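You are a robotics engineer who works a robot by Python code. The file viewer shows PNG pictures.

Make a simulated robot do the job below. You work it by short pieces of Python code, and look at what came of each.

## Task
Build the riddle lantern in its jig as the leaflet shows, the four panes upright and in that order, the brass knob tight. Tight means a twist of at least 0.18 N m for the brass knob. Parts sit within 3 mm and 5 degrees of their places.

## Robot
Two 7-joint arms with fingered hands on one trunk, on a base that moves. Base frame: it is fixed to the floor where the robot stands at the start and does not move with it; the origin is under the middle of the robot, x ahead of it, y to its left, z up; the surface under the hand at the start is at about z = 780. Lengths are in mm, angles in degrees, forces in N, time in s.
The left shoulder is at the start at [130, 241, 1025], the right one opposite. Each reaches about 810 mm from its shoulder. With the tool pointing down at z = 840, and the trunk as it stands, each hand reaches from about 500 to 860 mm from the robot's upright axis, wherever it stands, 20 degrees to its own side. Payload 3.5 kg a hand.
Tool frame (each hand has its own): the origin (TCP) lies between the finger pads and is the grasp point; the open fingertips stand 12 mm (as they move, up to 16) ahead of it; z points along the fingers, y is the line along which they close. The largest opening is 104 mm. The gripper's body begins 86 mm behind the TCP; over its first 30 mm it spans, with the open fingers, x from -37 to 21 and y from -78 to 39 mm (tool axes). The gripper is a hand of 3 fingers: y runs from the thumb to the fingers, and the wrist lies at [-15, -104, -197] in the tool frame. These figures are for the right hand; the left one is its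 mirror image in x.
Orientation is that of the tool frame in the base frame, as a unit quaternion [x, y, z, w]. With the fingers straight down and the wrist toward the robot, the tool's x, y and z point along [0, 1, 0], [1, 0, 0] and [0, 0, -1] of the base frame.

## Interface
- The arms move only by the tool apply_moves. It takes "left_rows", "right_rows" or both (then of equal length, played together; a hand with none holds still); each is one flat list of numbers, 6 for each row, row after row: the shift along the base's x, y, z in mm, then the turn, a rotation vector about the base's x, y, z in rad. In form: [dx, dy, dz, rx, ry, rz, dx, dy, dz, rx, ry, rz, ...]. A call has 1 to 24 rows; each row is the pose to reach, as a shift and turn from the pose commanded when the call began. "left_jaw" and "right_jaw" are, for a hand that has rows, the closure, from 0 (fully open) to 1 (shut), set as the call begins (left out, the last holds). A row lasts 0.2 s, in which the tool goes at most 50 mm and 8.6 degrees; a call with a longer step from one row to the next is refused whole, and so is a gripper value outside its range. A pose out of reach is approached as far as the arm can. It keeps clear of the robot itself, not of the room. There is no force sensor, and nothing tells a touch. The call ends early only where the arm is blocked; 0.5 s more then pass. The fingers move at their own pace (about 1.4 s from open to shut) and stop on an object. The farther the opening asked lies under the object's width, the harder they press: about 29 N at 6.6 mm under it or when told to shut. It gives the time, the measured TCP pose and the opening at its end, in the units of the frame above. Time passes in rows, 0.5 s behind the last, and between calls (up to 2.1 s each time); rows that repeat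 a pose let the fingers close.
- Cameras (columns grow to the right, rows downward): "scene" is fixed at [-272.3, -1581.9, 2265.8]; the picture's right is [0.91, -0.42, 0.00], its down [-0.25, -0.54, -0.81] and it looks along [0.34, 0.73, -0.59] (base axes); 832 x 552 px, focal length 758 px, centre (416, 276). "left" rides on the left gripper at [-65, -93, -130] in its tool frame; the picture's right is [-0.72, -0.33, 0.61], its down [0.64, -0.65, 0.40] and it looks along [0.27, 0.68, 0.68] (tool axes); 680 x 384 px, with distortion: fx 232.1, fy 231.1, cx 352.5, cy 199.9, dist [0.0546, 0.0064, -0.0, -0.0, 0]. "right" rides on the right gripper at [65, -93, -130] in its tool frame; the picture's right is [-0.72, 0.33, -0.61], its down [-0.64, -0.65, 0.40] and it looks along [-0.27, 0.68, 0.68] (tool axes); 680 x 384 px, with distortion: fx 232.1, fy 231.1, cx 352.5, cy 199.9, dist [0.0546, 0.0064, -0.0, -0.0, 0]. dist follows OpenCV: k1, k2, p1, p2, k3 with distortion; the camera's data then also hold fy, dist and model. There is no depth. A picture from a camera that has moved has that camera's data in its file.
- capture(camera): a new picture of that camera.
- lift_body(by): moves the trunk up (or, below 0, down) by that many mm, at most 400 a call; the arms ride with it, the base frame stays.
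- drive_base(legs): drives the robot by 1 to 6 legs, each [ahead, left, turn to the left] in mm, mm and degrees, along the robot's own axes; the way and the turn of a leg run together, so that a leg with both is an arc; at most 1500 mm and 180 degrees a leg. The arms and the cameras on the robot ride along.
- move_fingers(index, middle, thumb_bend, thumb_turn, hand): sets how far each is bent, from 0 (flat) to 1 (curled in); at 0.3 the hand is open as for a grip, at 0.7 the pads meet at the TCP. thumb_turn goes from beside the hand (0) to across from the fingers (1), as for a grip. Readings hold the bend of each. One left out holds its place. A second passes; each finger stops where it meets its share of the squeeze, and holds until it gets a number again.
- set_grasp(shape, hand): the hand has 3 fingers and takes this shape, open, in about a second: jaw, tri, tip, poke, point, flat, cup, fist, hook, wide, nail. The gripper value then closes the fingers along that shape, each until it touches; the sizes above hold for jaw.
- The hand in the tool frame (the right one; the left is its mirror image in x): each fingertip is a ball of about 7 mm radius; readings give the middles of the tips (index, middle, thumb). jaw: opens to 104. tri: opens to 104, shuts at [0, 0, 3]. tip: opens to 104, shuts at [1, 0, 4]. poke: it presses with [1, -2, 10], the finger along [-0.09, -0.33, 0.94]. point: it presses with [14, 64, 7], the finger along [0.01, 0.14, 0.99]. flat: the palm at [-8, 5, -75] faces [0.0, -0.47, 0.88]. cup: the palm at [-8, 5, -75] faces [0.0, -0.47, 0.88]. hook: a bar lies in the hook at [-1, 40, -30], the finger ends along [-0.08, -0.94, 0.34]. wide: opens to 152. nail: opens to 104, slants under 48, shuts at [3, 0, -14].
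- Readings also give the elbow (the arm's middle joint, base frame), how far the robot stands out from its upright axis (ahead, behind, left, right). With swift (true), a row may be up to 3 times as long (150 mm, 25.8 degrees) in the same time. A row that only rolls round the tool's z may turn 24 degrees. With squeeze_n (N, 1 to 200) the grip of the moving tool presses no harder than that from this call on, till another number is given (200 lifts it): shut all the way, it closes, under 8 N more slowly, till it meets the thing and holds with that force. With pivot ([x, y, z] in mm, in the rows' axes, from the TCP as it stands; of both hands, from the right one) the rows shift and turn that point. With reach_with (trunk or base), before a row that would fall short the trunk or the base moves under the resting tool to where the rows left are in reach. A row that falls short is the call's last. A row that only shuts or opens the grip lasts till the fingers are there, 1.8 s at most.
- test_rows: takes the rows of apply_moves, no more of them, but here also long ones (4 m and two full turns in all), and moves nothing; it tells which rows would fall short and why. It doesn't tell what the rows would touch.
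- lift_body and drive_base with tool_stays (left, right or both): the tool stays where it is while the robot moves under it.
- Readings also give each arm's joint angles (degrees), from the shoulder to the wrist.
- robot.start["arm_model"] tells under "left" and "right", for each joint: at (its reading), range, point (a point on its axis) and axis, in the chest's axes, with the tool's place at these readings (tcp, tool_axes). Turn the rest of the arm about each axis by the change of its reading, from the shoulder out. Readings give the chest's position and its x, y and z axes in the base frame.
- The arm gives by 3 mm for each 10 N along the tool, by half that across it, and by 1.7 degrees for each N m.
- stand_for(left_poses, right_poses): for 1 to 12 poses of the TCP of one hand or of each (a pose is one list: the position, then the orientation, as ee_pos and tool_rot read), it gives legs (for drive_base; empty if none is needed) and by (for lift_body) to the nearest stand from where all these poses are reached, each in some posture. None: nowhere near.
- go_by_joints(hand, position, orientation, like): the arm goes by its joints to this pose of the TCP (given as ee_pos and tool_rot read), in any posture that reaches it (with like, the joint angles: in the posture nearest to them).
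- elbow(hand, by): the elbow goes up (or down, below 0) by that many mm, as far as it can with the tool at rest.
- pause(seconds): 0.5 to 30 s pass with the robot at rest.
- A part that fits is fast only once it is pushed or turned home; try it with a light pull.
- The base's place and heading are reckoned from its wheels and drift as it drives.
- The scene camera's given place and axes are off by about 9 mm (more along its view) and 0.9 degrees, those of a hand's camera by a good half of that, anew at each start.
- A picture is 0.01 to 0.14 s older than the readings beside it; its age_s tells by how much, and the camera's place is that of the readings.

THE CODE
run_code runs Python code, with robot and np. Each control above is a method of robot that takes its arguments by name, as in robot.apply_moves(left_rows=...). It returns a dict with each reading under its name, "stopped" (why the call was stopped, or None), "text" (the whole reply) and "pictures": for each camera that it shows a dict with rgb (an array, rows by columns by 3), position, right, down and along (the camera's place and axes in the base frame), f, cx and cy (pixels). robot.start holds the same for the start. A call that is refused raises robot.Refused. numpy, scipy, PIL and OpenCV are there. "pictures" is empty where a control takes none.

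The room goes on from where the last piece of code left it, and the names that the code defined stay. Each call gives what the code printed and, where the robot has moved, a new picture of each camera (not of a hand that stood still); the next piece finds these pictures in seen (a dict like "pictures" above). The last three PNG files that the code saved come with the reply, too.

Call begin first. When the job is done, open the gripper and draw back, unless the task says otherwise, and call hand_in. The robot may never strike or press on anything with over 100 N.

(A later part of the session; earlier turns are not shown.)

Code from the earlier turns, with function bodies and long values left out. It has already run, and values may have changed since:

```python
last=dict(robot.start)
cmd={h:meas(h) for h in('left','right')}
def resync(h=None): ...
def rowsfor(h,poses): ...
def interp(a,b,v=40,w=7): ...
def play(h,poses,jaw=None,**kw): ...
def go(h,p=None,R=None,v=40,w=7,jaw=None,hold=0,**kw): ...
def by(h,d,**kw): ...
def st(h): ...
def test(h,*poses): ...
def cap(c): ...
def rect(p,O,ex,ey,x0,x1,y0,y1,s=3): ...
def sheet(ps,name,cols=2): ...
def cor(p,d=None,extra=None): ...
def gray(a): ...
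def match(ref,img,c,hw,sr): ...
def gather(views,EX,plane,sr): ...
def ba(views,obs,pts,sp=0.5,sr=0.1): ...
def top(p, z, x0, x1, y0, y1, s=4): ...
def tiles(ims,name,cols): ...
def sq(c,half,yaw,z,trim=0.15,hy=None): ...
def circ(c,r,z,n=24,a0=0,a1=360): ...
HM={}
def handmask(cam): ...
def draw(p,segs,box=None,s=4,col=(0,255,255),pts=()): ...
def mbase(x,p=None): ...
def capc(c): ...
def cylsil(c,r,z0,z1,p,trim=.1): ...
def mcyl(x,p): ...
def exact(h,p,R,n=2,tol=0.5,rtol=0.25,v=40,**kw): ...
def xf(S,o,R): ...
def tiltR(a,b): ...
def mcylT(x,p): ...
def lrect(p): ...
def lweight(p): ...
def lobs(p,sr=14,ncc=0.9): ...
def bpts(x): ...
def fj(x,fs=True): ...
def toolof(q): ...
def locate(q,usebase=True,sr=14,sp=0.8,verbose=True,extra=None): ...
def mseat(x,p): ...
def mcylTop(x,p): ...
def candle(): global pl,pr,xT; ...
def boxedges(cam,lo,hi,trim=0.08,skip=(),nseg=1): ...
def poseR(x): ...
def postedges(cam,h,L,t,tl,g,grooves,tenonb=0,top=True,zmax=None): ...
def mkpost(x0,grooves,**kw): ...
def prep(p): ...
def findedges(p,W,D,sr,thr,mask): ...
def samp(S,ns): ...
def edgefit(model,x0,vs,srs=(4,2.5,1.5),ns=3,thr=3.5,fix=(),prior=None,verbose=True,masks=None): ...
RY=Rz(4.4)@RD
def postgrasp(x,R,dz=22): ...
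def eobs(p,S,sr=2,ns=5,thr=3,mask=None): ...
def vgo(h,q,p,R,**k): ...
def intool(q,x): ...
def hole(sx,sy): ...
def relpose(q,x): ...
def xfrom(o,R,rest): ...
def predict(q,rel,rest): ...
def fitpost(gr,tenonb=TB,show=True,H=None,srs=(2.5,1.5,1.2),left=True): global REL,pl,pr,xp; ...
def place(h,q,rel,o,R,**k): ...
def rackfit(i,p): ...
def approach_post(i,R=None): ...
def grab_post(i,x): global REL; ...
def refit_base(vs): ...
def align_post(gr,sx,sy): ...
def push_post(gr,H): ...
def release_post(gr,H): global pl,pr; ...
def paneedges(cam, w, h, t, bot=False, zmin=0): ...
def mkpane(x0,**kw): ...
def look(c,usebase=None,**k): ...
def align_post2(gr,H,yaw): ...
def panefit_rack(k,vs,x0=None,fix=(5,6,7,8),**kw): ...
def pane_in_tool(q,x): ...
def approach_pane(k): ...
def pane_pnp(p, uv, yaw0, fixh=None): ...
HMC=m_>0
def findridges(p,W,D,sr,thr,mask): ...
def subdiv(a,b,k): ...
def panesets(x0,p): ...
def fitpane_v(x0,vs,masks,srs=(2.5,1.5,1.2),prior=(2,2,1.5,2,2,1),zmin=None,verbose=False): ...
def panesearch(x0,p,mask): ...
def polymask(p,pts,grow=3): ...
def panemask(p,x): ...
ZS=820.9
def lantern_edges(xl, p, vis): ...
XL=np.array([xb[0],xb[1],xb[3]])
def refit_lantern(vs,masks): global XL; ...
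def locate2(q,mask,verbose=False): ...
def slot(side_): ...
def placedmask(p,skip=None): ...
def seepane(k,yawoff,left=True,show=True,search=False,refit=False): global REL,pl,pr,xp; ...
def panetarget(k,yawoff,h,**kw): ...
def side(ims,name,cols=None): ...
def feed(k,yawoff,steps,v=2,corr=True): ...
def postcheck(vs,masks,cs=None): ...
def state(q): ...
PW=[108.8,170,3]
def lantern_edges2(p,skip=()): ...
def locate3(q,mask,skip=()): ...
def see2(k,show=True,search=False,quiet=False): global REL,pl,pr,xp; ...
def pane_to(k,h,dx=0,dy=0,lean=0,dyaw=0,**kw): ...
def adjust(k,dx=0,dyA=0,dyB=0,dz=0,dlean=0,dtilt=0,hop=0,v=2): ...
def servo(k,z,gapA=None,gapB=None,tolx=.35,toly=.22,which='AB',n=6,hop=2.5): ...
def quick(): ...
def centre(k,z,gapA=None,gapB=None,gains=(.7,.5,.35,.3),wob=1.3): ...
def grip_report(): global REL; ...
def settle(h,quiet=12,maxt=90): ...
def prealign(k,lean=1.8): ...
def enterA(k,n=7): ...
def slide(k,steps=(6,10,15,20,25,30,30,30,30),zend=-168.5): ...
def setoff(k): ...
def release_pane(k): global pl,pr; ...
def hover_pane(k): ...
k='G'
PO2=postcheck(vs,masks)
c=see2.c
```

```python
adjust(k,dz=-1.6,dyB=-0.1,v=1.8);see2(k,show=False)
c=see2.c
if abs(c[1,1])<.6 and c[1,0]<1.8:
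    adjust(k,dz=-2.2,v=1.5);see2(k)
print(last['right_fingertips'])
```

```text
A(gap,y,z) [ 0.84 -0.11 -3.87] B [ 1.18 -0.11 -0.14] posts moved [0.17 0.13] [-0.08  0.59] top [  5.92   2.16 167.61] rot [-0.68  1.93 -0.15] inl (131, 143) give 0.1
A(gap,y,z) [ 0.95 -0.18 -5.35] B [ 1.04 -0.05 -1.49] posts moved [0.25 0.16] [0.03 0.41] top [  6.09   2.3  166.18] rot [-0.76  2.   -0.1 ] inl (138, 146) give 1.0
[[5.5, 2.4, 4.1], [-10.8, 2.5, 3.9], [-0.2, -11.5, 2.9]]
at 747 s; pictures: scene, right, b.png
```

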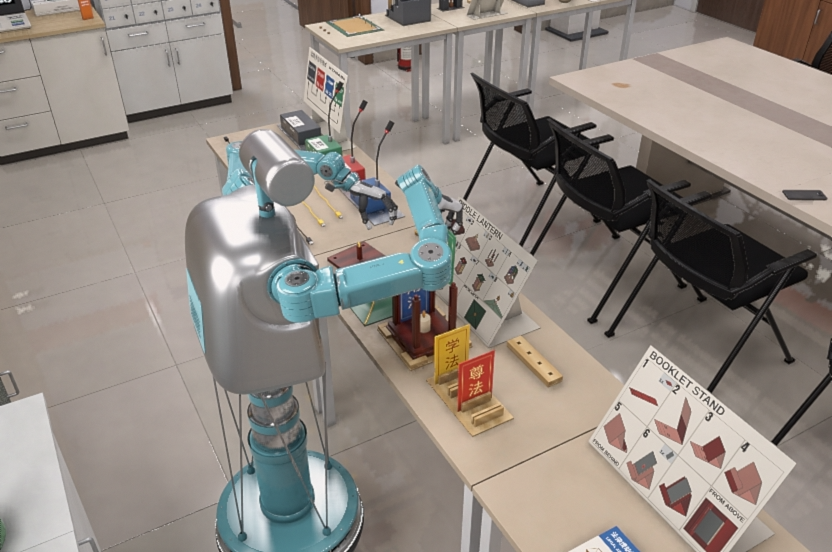

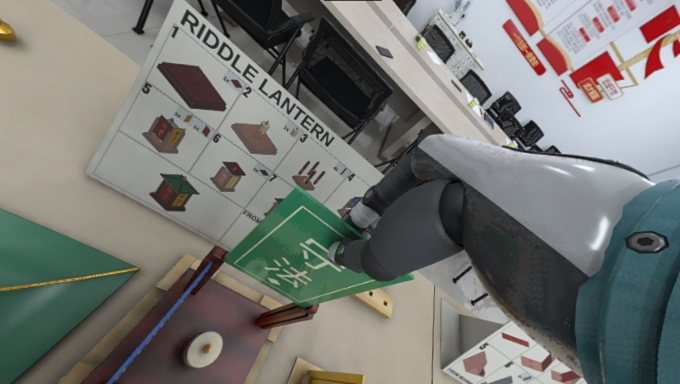

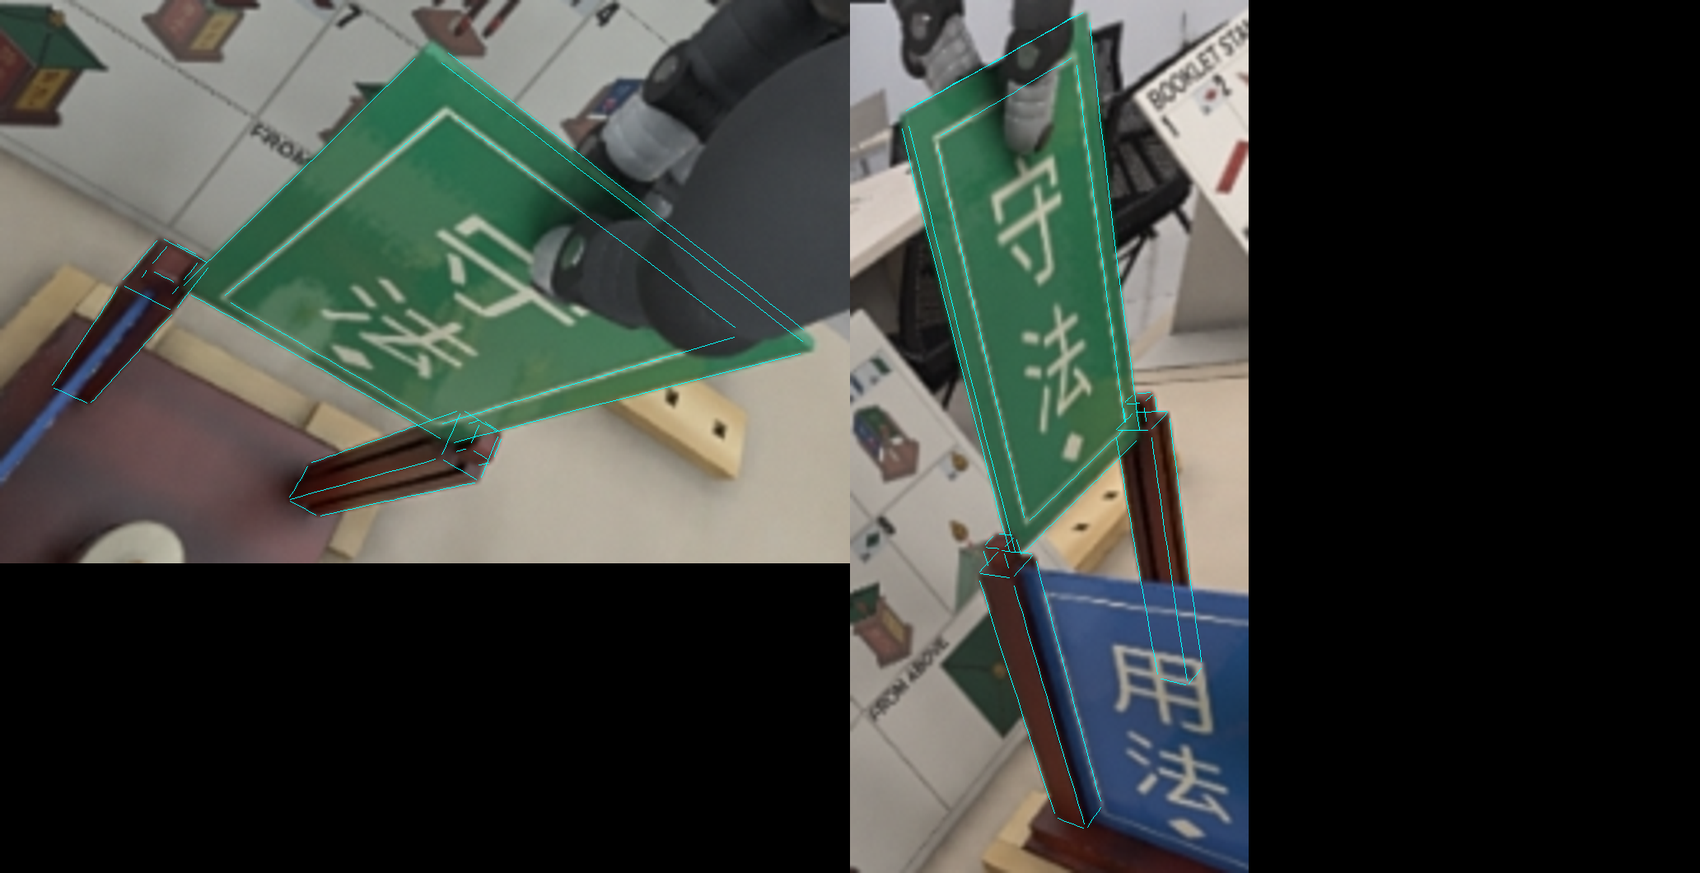

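```python
adjust(k,dz=-3,dlean=-.7);see2(k,show=False)
if see2.c[:,2].max()<-2.5 and np.abs(see2.mv).max()<2:
    setoff(k);print(see2.off);print(slide(k))
print(last['right_fingertips'],last['clock'])
```

```text
A(gap,y,z) [ 1.24 -0.11 -8.29] B [ 0.67 -0.02 -5.78] posts moved [ 0.03 -0.15] [-0.14  0.14] top [  3.45   1.27 162.64] rot [-0.5   1.28 -0.1 ] inl (137, 144) give 0.3
[-0.09 -0.17  0.04]
A(gap,y,z) [  1.19   0.17 -13.95] B [  0.76   0.39 -12.56] posts moved [0.15 0.02] [-0.07  0.24] top [  1.87   1.79 156.44] rot [-0.51  0.7  -0.13] inl (130, 140) give 0.1
A(gap,y,z) [  1.62   0.2  -22.59] B [  0.43   0.41 -22.73] posts moved [ 0.14 -0.05] [-0.19  0.26] top [ -0.96   0.96 147.06] rot [-0.23 -0.11 -0.16] inl (127, 141) give 0.6
A(gap,y,z) [  1.17   0.33 -37.51] B [  0.78  -0.34 -37.48] posts moved [-0.03 -0.2 ] [-0.23  0.16] top [ -0.4    0.07 132.23] rot [-0.07 -0.02  0.29] inl (113, 129) give 0.6
A(gap,y,z) [  0.19   0.1  -57.94] B [  2.09  -0.37 -57.62] posts moved [ 0.5  -0.08] [-0.17  0.09] top [  1.42  -0.11 111.94] rot [-0.05  0.14  0.27] inl (114, 125) give 0.3
A(gap,y,z) [  0.81  -1.19 -83.38] B [  1.23  -1.87 -83.61] posts moved [ 0.27 -0.03] [-0.03 -0.71] top [-0.24 -0.85 86.22] rot [-0.34 -0.15  0.61] inl (98, 113) give 0.6
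A(gap,y,z) [   0.03    0.47 -113.48] B [   2.03    0.12 -114.41] posts moved [ 0.22 -0.3 ] [-0.11 -0.78] top [-0.6  -1.35 55.76] rot [ 0.45 -0.52  0.34] inl (92, 99) give -0.6
A(gap,y,z) [   2.38   -0.8  -142.2 ] B [  -0.21   -2.32 -142.15] posts moved [0.51 0.42] [-0.48  1.13] top [-1.43  0.45 27.54] rot [-0.68 -0.01  0.8 ] inl (78, 91) give -0.3
A(gap,y,z) [   2.26    0.05 -168.64] B [  -0.18   -1.8  -167.87] posts moved [0.78 1.08] [0.06 1.36] top [-0.23  0.05  1.46] rot [-0.35  0.37  1.01] inl (57, 58) give -0.8
True
[[6.5, 2.2, 4.3], [-11.4, 3.1, 3.8], [-0.7, -10.7, 2.7]] 759.5
at 760 s; pictures: scene, right, b.png
```

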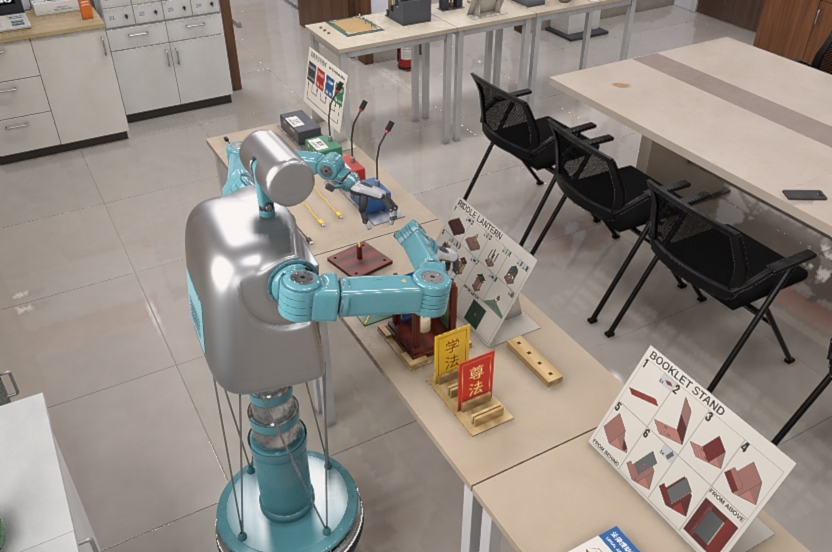

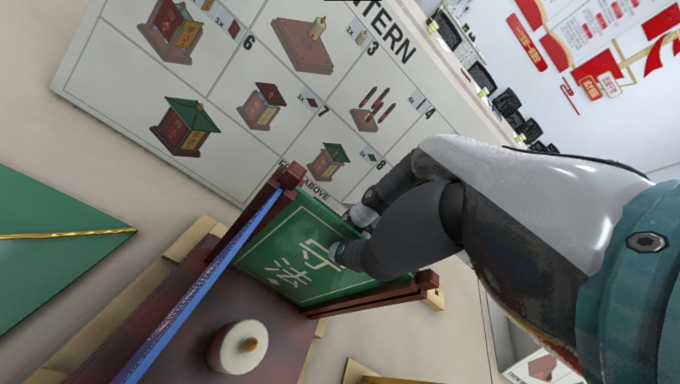

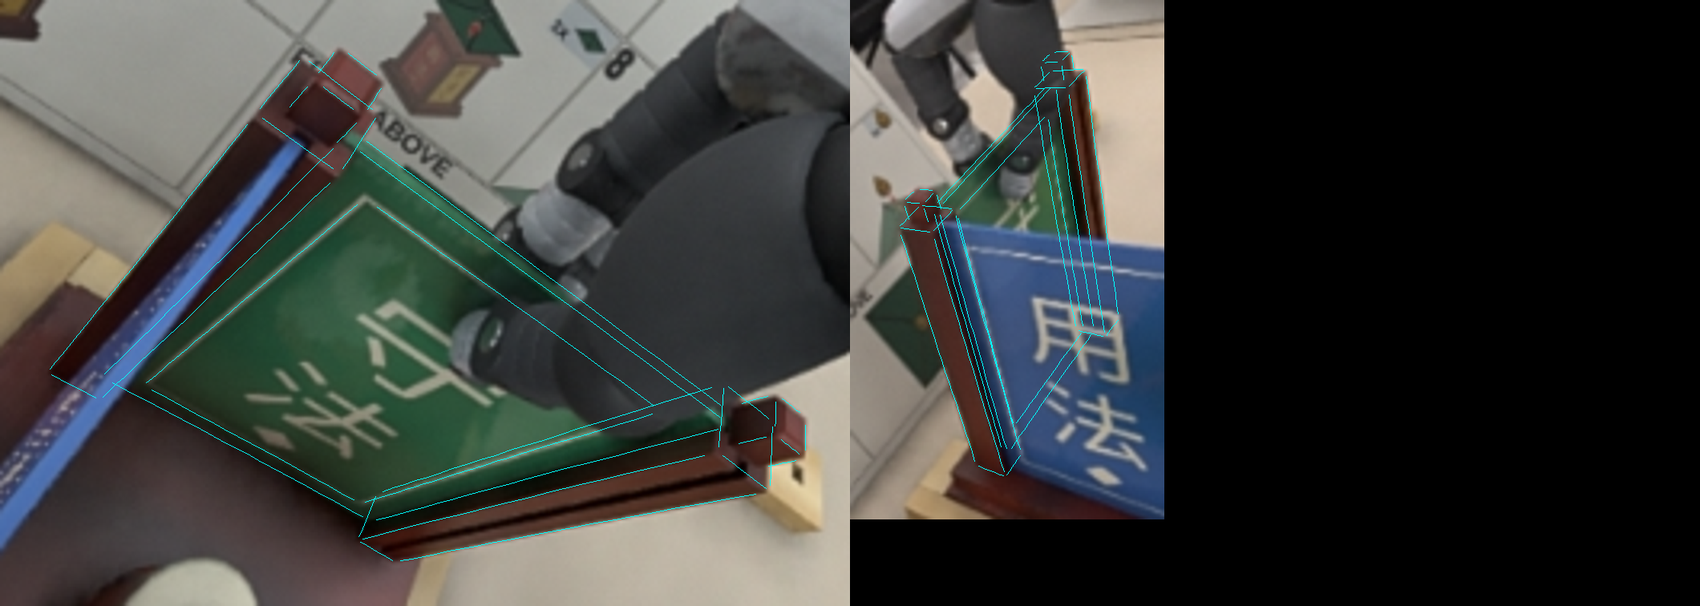

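```python
release_pane(k);st('right')
```

```text
A(gap,y,z) [   1.63    0.29 -169.16] B [   0.45   -1.42 -169.04] posts moved [1.05 1.01] [0.08 1.25] top [-0.6  -0.22  0.62] rot [-0.16  0.03  0.92] inl (58, 59) give 0.4
panefit [532.73  -2.96 989.48 -85.09   0.23   0.27] [14, 32, 22, 34] inl (83, 102) [0.17 0.15 0.28 0.11 0.13 0.14]
pane top off slot [-0.01  0.01 -1.42]
right pos [ 536.4   -2.2 1039.8] err [ 0.21 -0.57 -1.01] roterr [0.02 0.17 0.08] gap 39.9 j [92.9, 15.4, -86.6, 96.5, 49.2, -84.9, 80.1] t 764.5
at 765 s; pictures: scene, right, c.png
```

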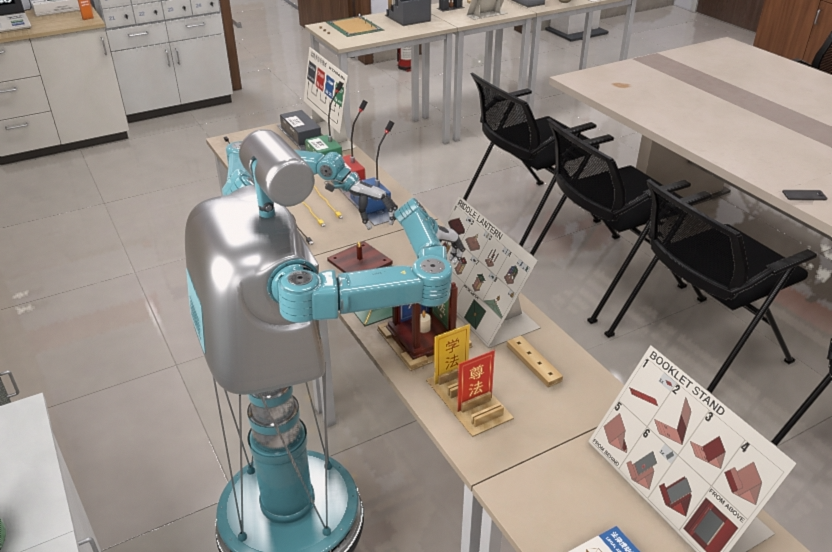

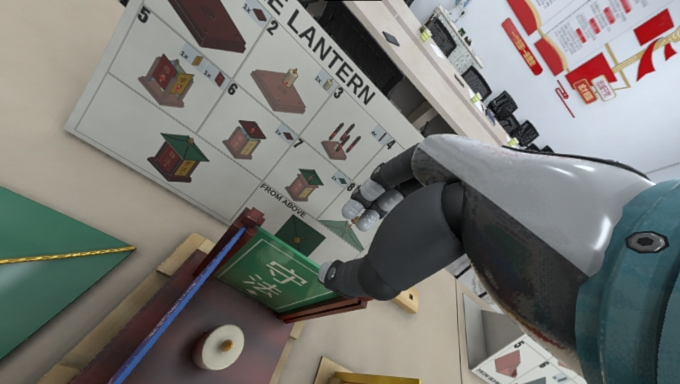

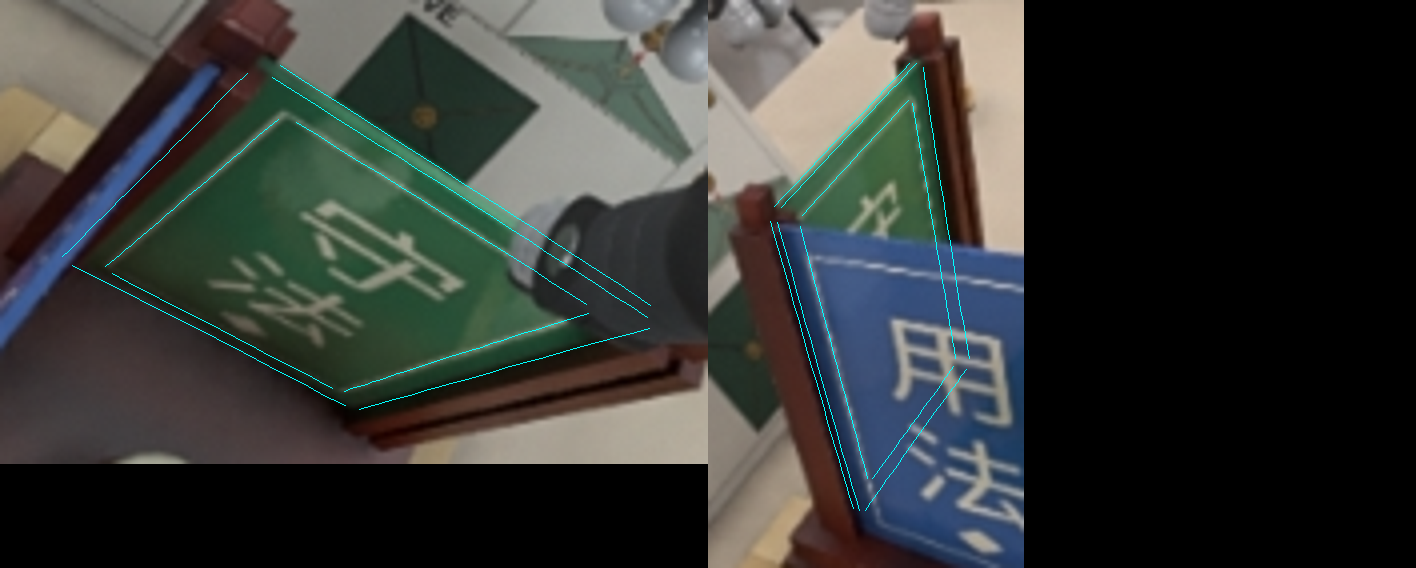

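```python
by('right',(0,0,30),v=20);go('right',[480,-150,1075],RY,v=30)
k='Y';ok=hover_pane(k);print(ok)
if ok: p,x=approach_pane(k)
st('right')
```

```text
fit [ 467.29 -196.    955.68    4.52   -1.49   -0.08  108.8   170.      3.  ] n [29] med 0.19 sd [0.1  0.12 0.29 0.39]
was [ 467.52 -196.46  955.68    4.41   -1.08   -0.08]
True
pane in tool [-0.87 -1.07 10.85] [ 467.8  -196.72  955.68    4.41   -1.66   -0.08]
pane in tool [ -1.82   0.24 -16.03] [ 466.78 -196.3   955.68    4.41   -1.71   -0.08]
pane in tool [ -0.89  -1.97 -16.34] [ 467.41 -196.4   955.68    4.41   -1.57   -0.08]
right pos [ 466.3 -195.5  940.8] err [ 1.69 -1.27  0.83] roterr [0.08 0.04 0.12] gap 40.0 j [74.1, 49.9, -76.8, 91.0, 108.2, -66.7, -62.2] t 775.5
at 776 s; pictures: scene, right, a.png
```

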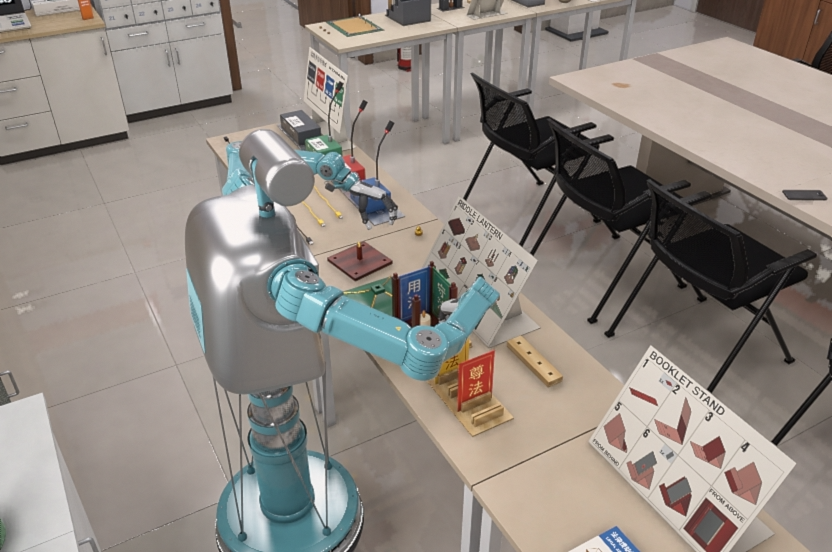

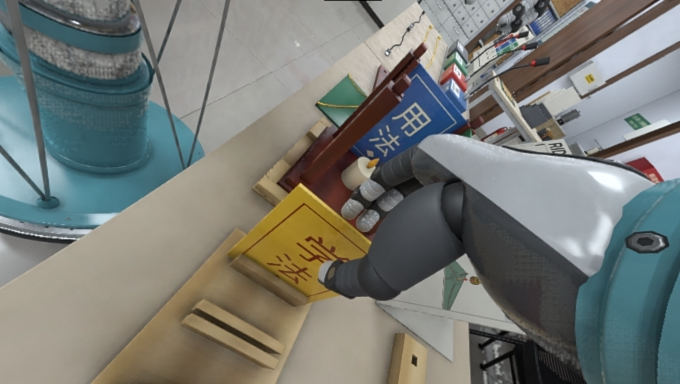

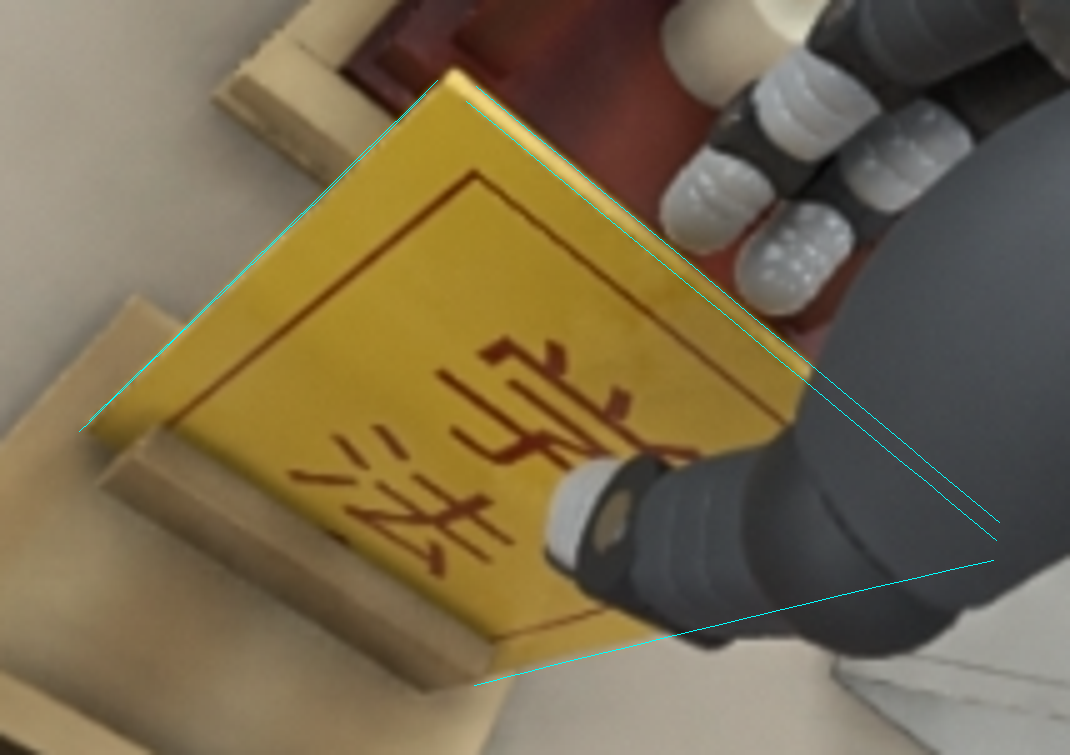

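```python
by('right',(0,0,-1.5),v=2)
go('right',jaw=1.0,squeeze_n=9,hold=3);st('right');print(last['right_fingertips'])
by('right',(0,0,10),v=4);by('right',(0,0,40),v=8,hold=1);st('right')
q=look('right',verbose=False);x0=np.r_[q['T'][0]+[0,0,18],4.4,0,0,PW]
x0[:2]=q['T'][0][:2]+(q['T'][1]@np.array([-.85,-3,0]))[:2]
xx=panesearch(x0,q,HMC);REL=relpose(q,xx);print(REL)
draw(q,xf(panesets(xx,q)[2],xx[:3],poseR(xx)),s=4).save('a.png')
```

```text
right pos [ 466.3 -194.6  938. ] err [ 1.69 -0.37 -0.47] roterr [0.08 0.04 0.12] gap 0.3 j [73.8, 50.0, -76.8, 91.0, 108.1, -66.6, -62.5] t 778.8
[[4.8, 4.4, 3.9], [-10.4, 4.7, 2.7], [-0.3, -9.5, 3.1]]
right pos [ 464.5 -194.2  988.1] err [-0.11  0.03 -0.37] roterr [0.08 0.04 0.12] gap 0.3 j [79.5, 51.2, -76.0, 93.8, 110.6, -70.5, -58.3] t 781.1
search [65, 60, 59, 59, 58, 58] [ 468.23 -197.58 1009.18    8.43   -3.12    0.73]
(array([ -2.34,  -3.33, -20.61]), array([[-1.  ,  0.07, -0.02],
       [ 0.07,  1.  ,  0.05],
       [ 0.02,  0.05, -1.  ]]))
at 781 s; pictures: scene, right, a.png
```

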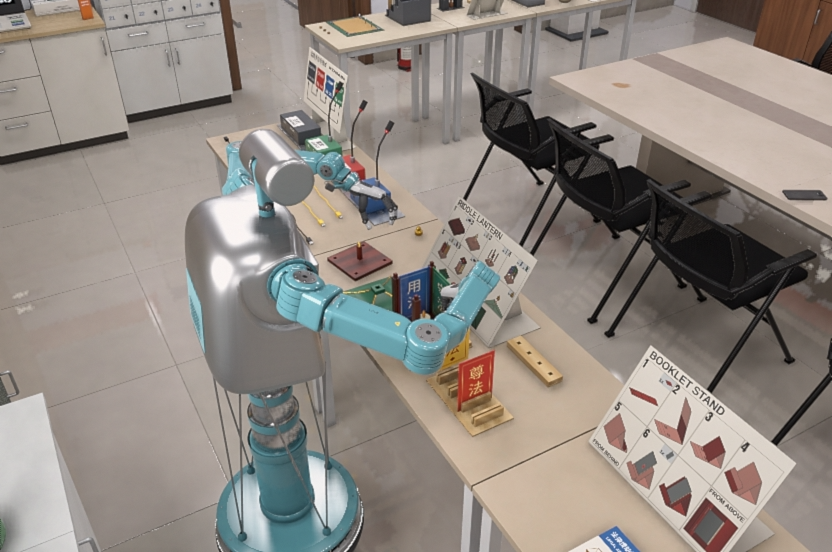

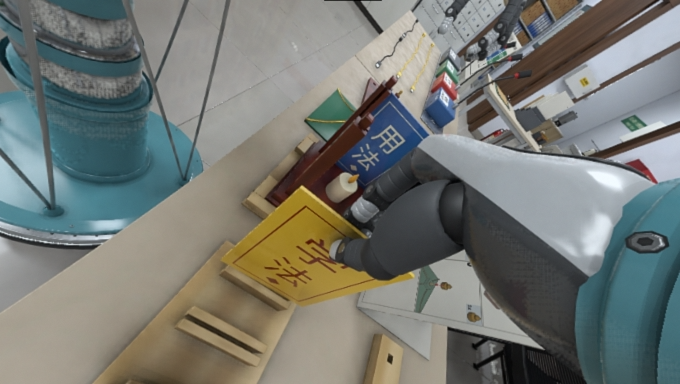

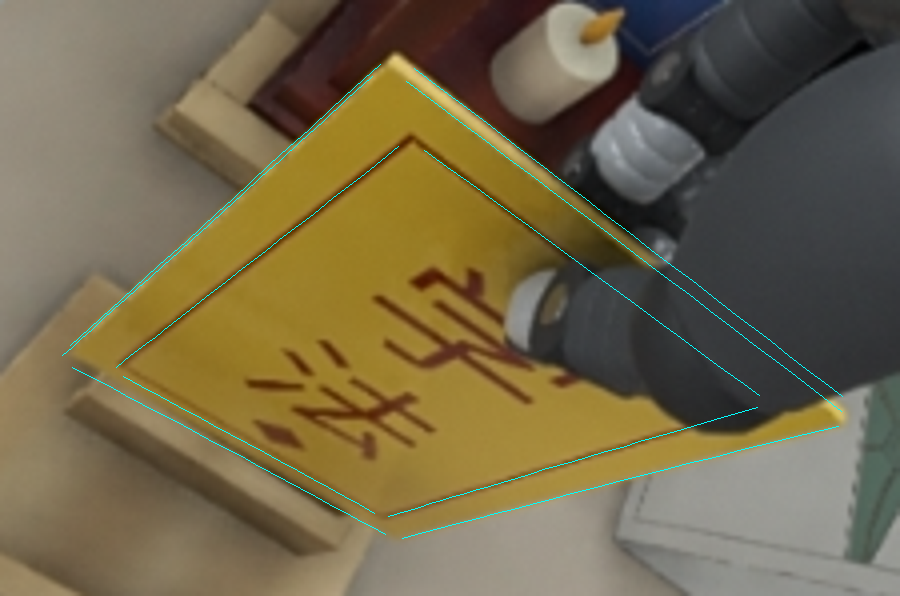

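```python
go('right',np.r_[cmd['right'][0][:2],1195],v=20);go('right',[475,-120,1195],v=15,hold=1);st('right')
settle('right',quiet=14,maxt=50)
q=look('right');x0=predict(q,(np.array([-1,-3,-18.]),np.diag([-1.,1,-1])),PW);xx=panesearch(x0,q,HMC);REL=relpose(q,xx);print(REL)
draw(q,xf(panesets(xx,q)[2],xx[:3],poseR(xx)),s=5).save('a.png')
```

```text
right pos [ 477.2 -121.2 1197. ] err [ 2.2 -1.2  2. ] roterr [0.08 0.04 0.12] gap 0.4 j [103.4, 35.9, -70.6, 83.2, 118.8, -86.9, -40.4] t 785.4
settle 26 changes at [12] [[6.3, 2.8, 3.6], [-10.4, 4.7, 2.7], [0.1, -9.4, 2.6]] [0.69, 0.71, 0.69, 1.0]
right loc n 24 E [0.32 0.23 1.18] [ 0.05 -0.07 -0.08] tool [ 476.38 -121.61 1196.84] cmd [ 475. -120. 1195.]
search [77, 76, 76, 76, 76, 76] [ 478.   -123.28 1214.42    6.14   -3.47   -2.24]
(array([ -1.52,  -1.83, -17.58]), array([[-1.  ,  0.03,  0.03],
       [ 0.03,  1.  ,  0.06],
       [-0.03,  0.06, -1.  ]]))
at 811 s; pictures: scene, right, a.png
```

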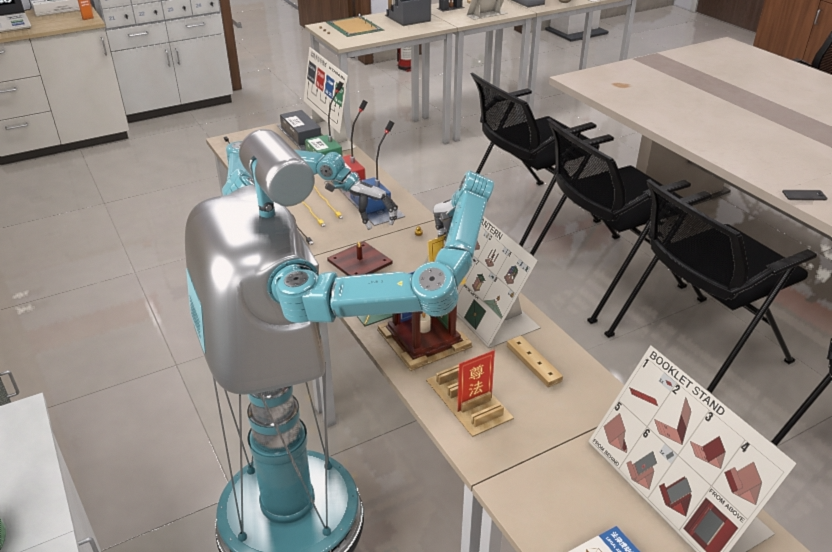

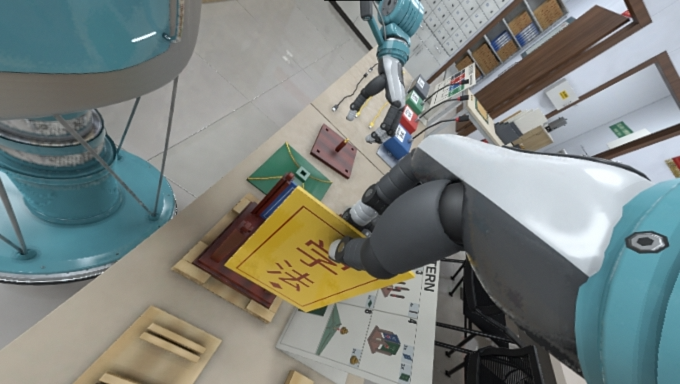

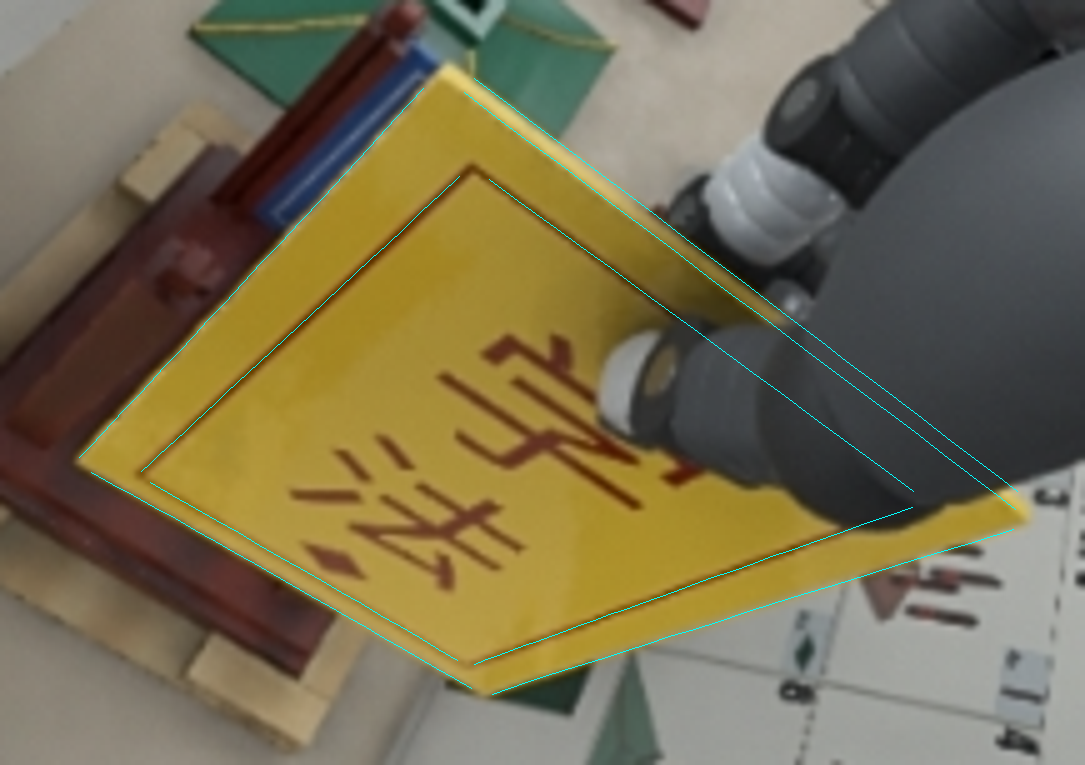

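```python
pr=q;see2.last={}
go('left',[420,160,1070],v=20,hold=1);st('left')
pane_to(k,50,v=12,w=1,hold=2);st('right')
pr=look('right');pl=look('left')
xq=predict(pr,REL,PW)
vs=[pr,pl];masks=[HMC|panemask(pr,xq)|placedmask(pr),HM['left']|panemask(pl,xq)|placedmask(pl)]
print(XL);PO2=postcheck(vs,masks)
see2(k,search=True);print(last['right_fingertips'])
```

```text
left pos [ 419.   161.4 1070.2] err [-1.   1.4  0.2] roterr [ 0.15 -0.07  0.41] gap 51.9 j [55.9, 71.3, -49.2, 136.0, 66.4, -47.7, 45.2] t 812.5
right pos [ 475.   -63.7 1193.1] err [ 1.18 -0.63  1.41] roterr [0.07 0.15 0.37] gap 0.1 j [101.5, 29.9, -69.9, 82.5, 117.8, -81.4, -34.9] t 814.1
right loc n 32 E [-0.04  0.03  0.41] [ 0.04 -0.06 -0.03] tool [ 474.87  -64.11 1192.08] cmd [ 473.82  -63.07 1191.69]
left loc n 27 E [-0.18 -0.16 -0.19] [ 0.07  0.05 -0.12] tool [ 419.35  160.86 1070.35] cmd [ 420.  160. 1070.]
[472.82  -7.57   4.4 ]
(1, -1) foot [ 0.17 -0.25 -0.3 ] yaw -0.23 tilt [-0.04 -0.01]
(1, 1) foot [ 0.09  0.33 -0.57] yaw 0.94 tilt [0.03 0.21]
(-1, 1) foot [-0.3  -0.05 -0.87] yaw 0.41 tilt [-0.    0.03]
(-1, -1) foot [-0.03 -0.11 -1.05] yaw -0.21 tilt [-0.02  0.08]
search [80, 80, 80, 80, 79, 79] [ 477.17  -66.78 1209.29    4.5    -0.37   -0.08]
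A(gap,y,z) [ 1.04 -0.07 48.77] B [ 0.41 -0.75 48.58] posts moved [ 0.25 -0.27] [ 0.48 -1.77] top [ -0.34   0.45 218.77] rot [-0.34 -0.04  0.11] inl (135, 149) give 0.5
[[6.3, 2.8, 3.6], [-10.4, 4.7, 2.7], [0.1, -9.4, 2.6]]
at 814 s; pictures: scene, right, left, b.png
```

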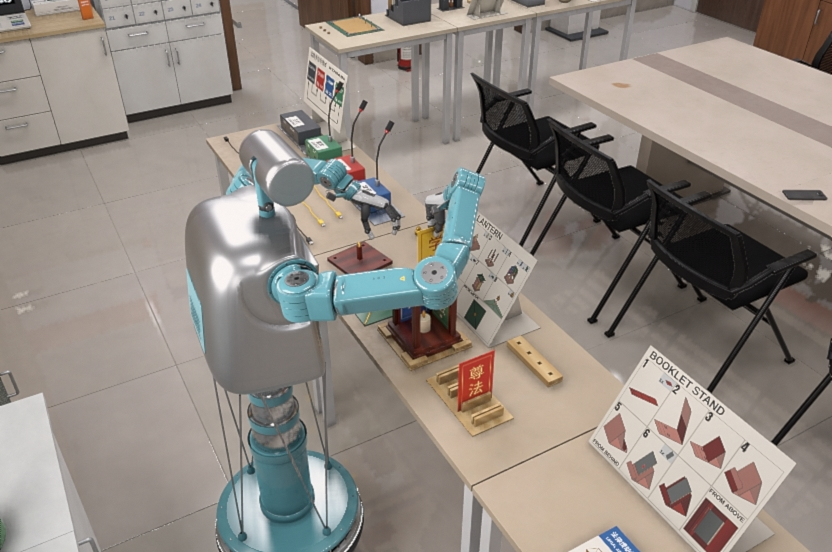

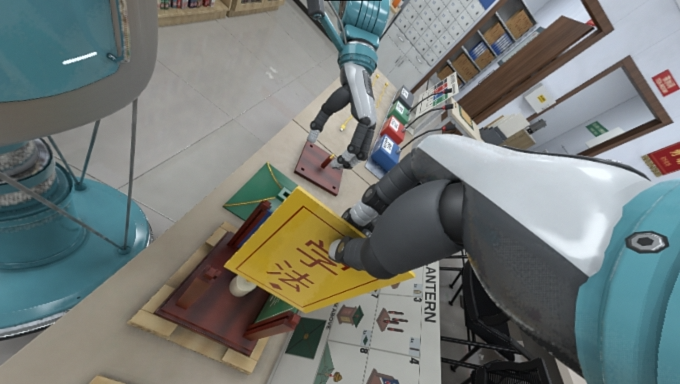

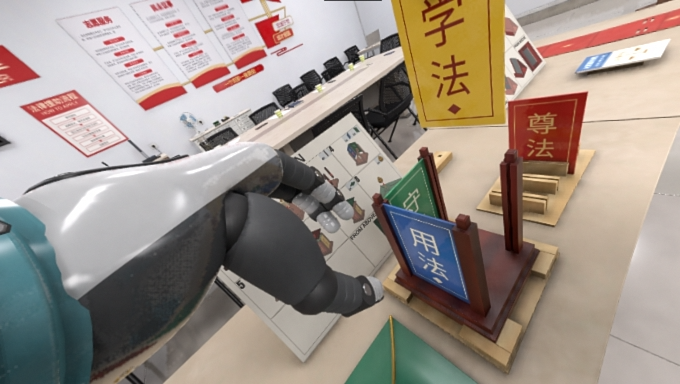

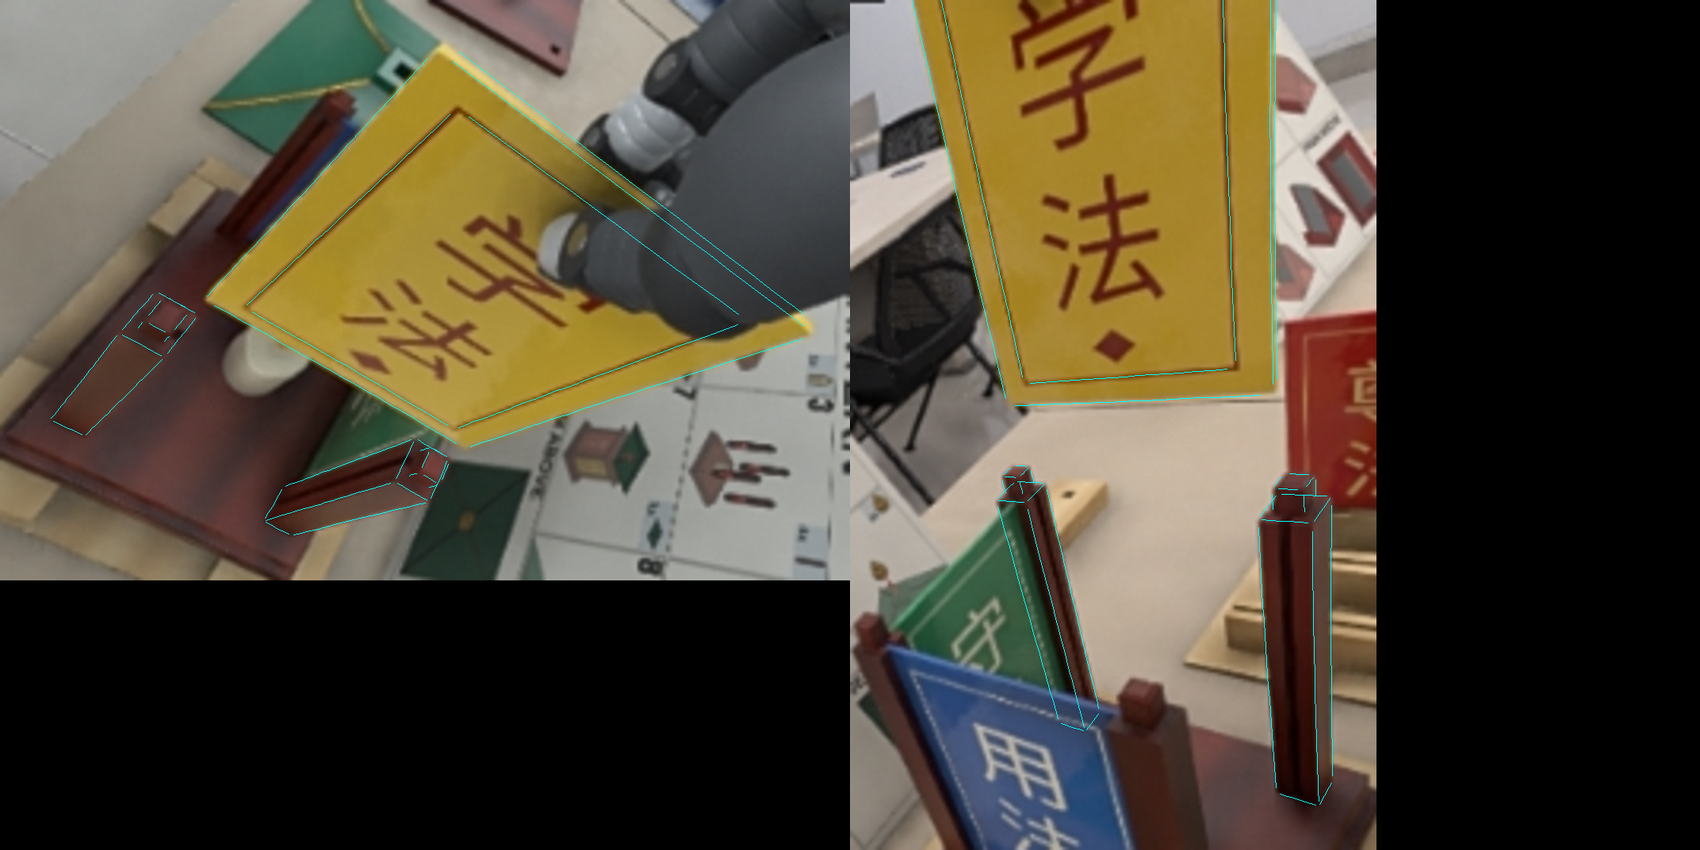

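```python
PO={c:x.copy() for c,x in PO2.items()}
for c in PO: PO[c][2]=ZS-0.4
see2.last={}
print(prealign(k,lean=1.9));see2(k);print(last['right_fingertips'],last['clock'])
```

```text
A(gap,y,z) [ 0.96 -0.18 49.18] B [ 0.34 -0.38 49.14] posts moved [0.07 0.03] [-0.02  0.08] top [ -0.18   0.86 218.76] rot [-0.39 -0.02  0.06] inl (135, 149) give 0.6
A(gap,y,z) [ 0.51 -4.   24.27] B [ 0.9  -5.31 27.3 ] posts moved [ 0.1  -0.06] [-0.05  0.39] top [  5.11  -0.74 195.28] rot [-1.28  1.59  0.45] inl (144, 157) give -0.4
A(gap,y,z) [ 0.27  0.63 14.99] B [ 1.04 -0.27 18.13] posts moved [ 0.11 -0.03] [ 0.06 -0.  ] top [  5.52   3.9  186.05] rot [-1.27  1.65  0.47] inl (144, 169) give -0.9
True
A(gap,y,z) [ 0.26  0.65 14.99] B [ 1.06 -0.38 18.11] posts moved [ 0.1  -0.04] [0.05 0.09] top [  5.5    3.92 186.04] rot [-1.28  1.64  0.48] inl (142, 168) give -0.9
[[6.3, 2.8, 3.6], [-10.7, 3.6, 2.8], [-0.2, -9.6, 1.9]] 817.7
at 818 s; pictures: scene, right, b.png
```

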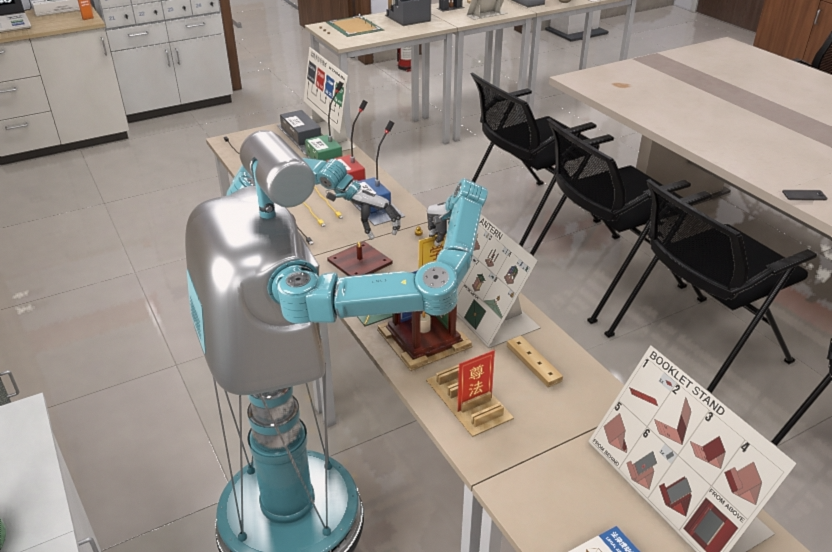

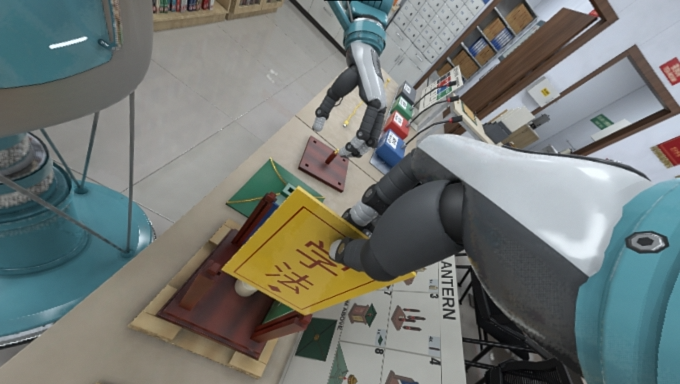

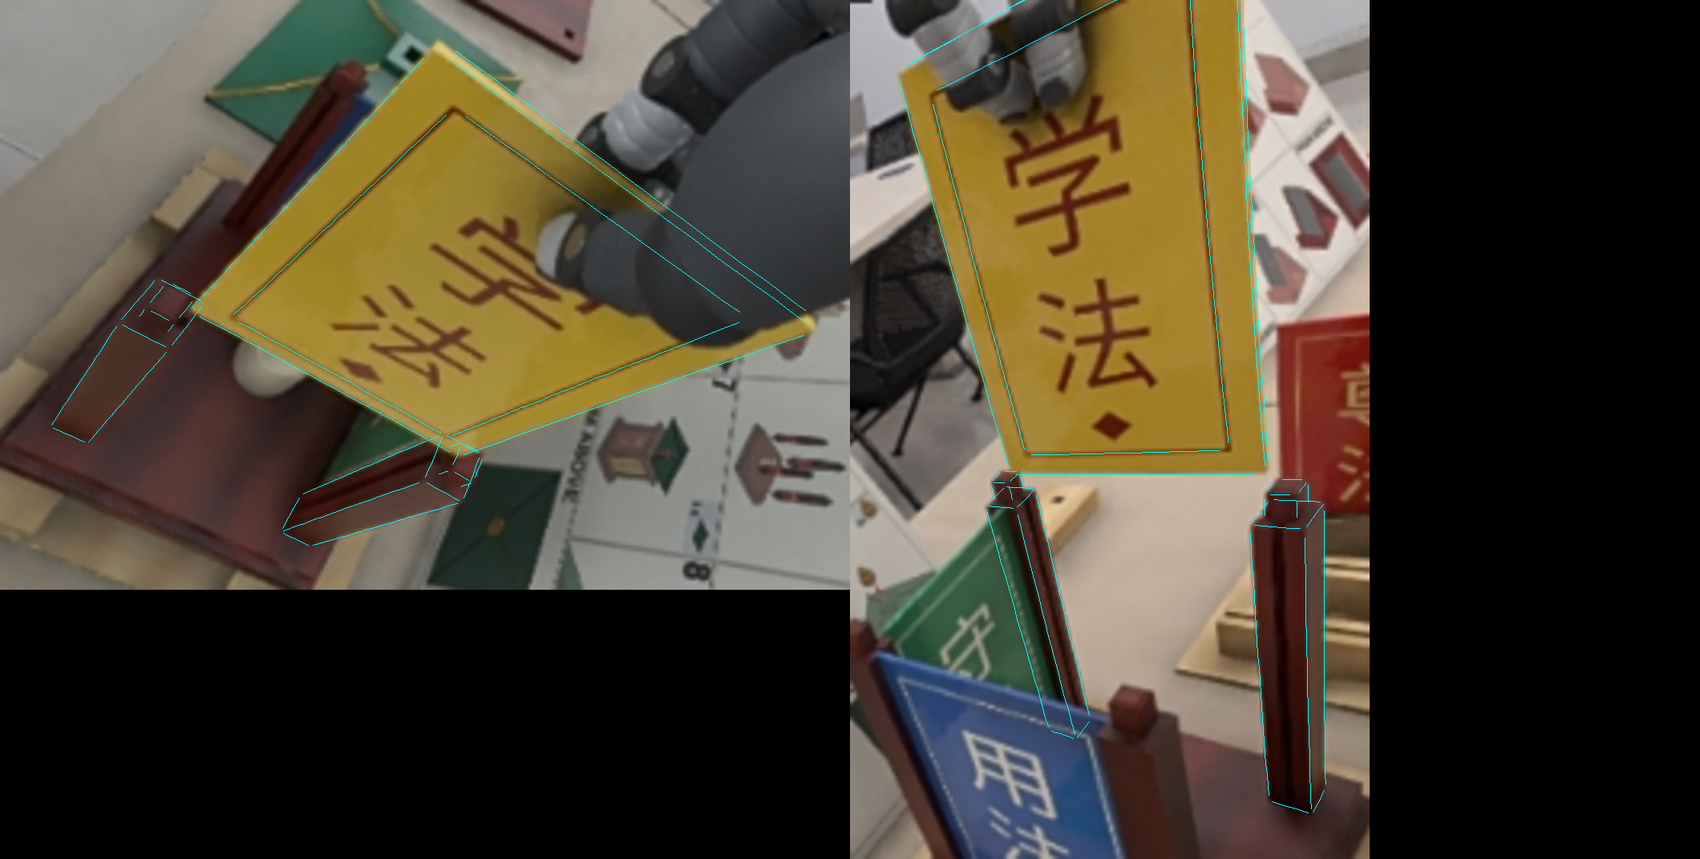

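```python
by('right',(0,0,8),v=4);settle('right',quiet=14,maxt=50)
see2(k,search=True,show=False)
print(prealign(k,lean=1.9));see2(k,show=False);f0=last['right_fingertips'];print(f0,last['clock'])
```

```text
settle 50 changes at [4, 10, 14, 26, 32, 34, 38, 42, 44] [[6.1, 3.1, 3.6], [-10.9, 3.7, 3.0], [-0.6, -10.6, 3.4]] [0.69, 0.71, 0.68, 1.0]
search [76, 76, 74, 74, 74, 73] [ 482.15  -64.1  1185.07    5.55    0.63    0.92]
A(gap,y,z) [-1.19  6.2  23.79] B [ 2.6   4.06 25.38] posts moved [ 0.27 -0.11] [0.1  0.06] top [  4.78   2.95 194.15] rot [0.71 0.84 1.02] inl (141, 157) give -0.5
A(gap,y,z) [-1.21  6.22 23.79] B [ 2.67  3.88 25.38] posts moved [ 0.26 -0.12] [0.04 0.22] top [  4.79   2.96 194.15] rot [0.71 0.84 1.03] inl (142, 157) give -0.5
A(gap,y,z) [ 1.49  0.84 24.75] B [ 0.03  0.73 28.62] posts moved [0.11 0.01] [-0.13  0.51] top [  5.48   0.13 196.18] rot [ 0.28  2.04 -0.22] inl (146, 154) give -0.4
A(gap,y,z) [ 0.06 -0.49 15.92] B [ 1.3  -0.27 19.51] posts moved [ 0.12 -0.02] [0.04 0.06] top [  6.49  -0.52 187.22] rot [ 0.03  1.89 -0.17] inl (148, 160) give -0.0
True
A(gap,y,z) [ 0.02 -0.53 15.94] B [ 1.36 -0.36 19.5 ] posts moved [0.11 0.01] [0.01 0.17] top [  6.47  -0.5  187.23] rot [ 0.03  1.88 -0.19] inl (149, 160) give -0.0
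[[6.1, 3.1, 3.6], [-10.9, 3.7, 3.0], [-0.6, -10.6, 3.4]] 871.1
at 871 s; pictures: scene, right
```

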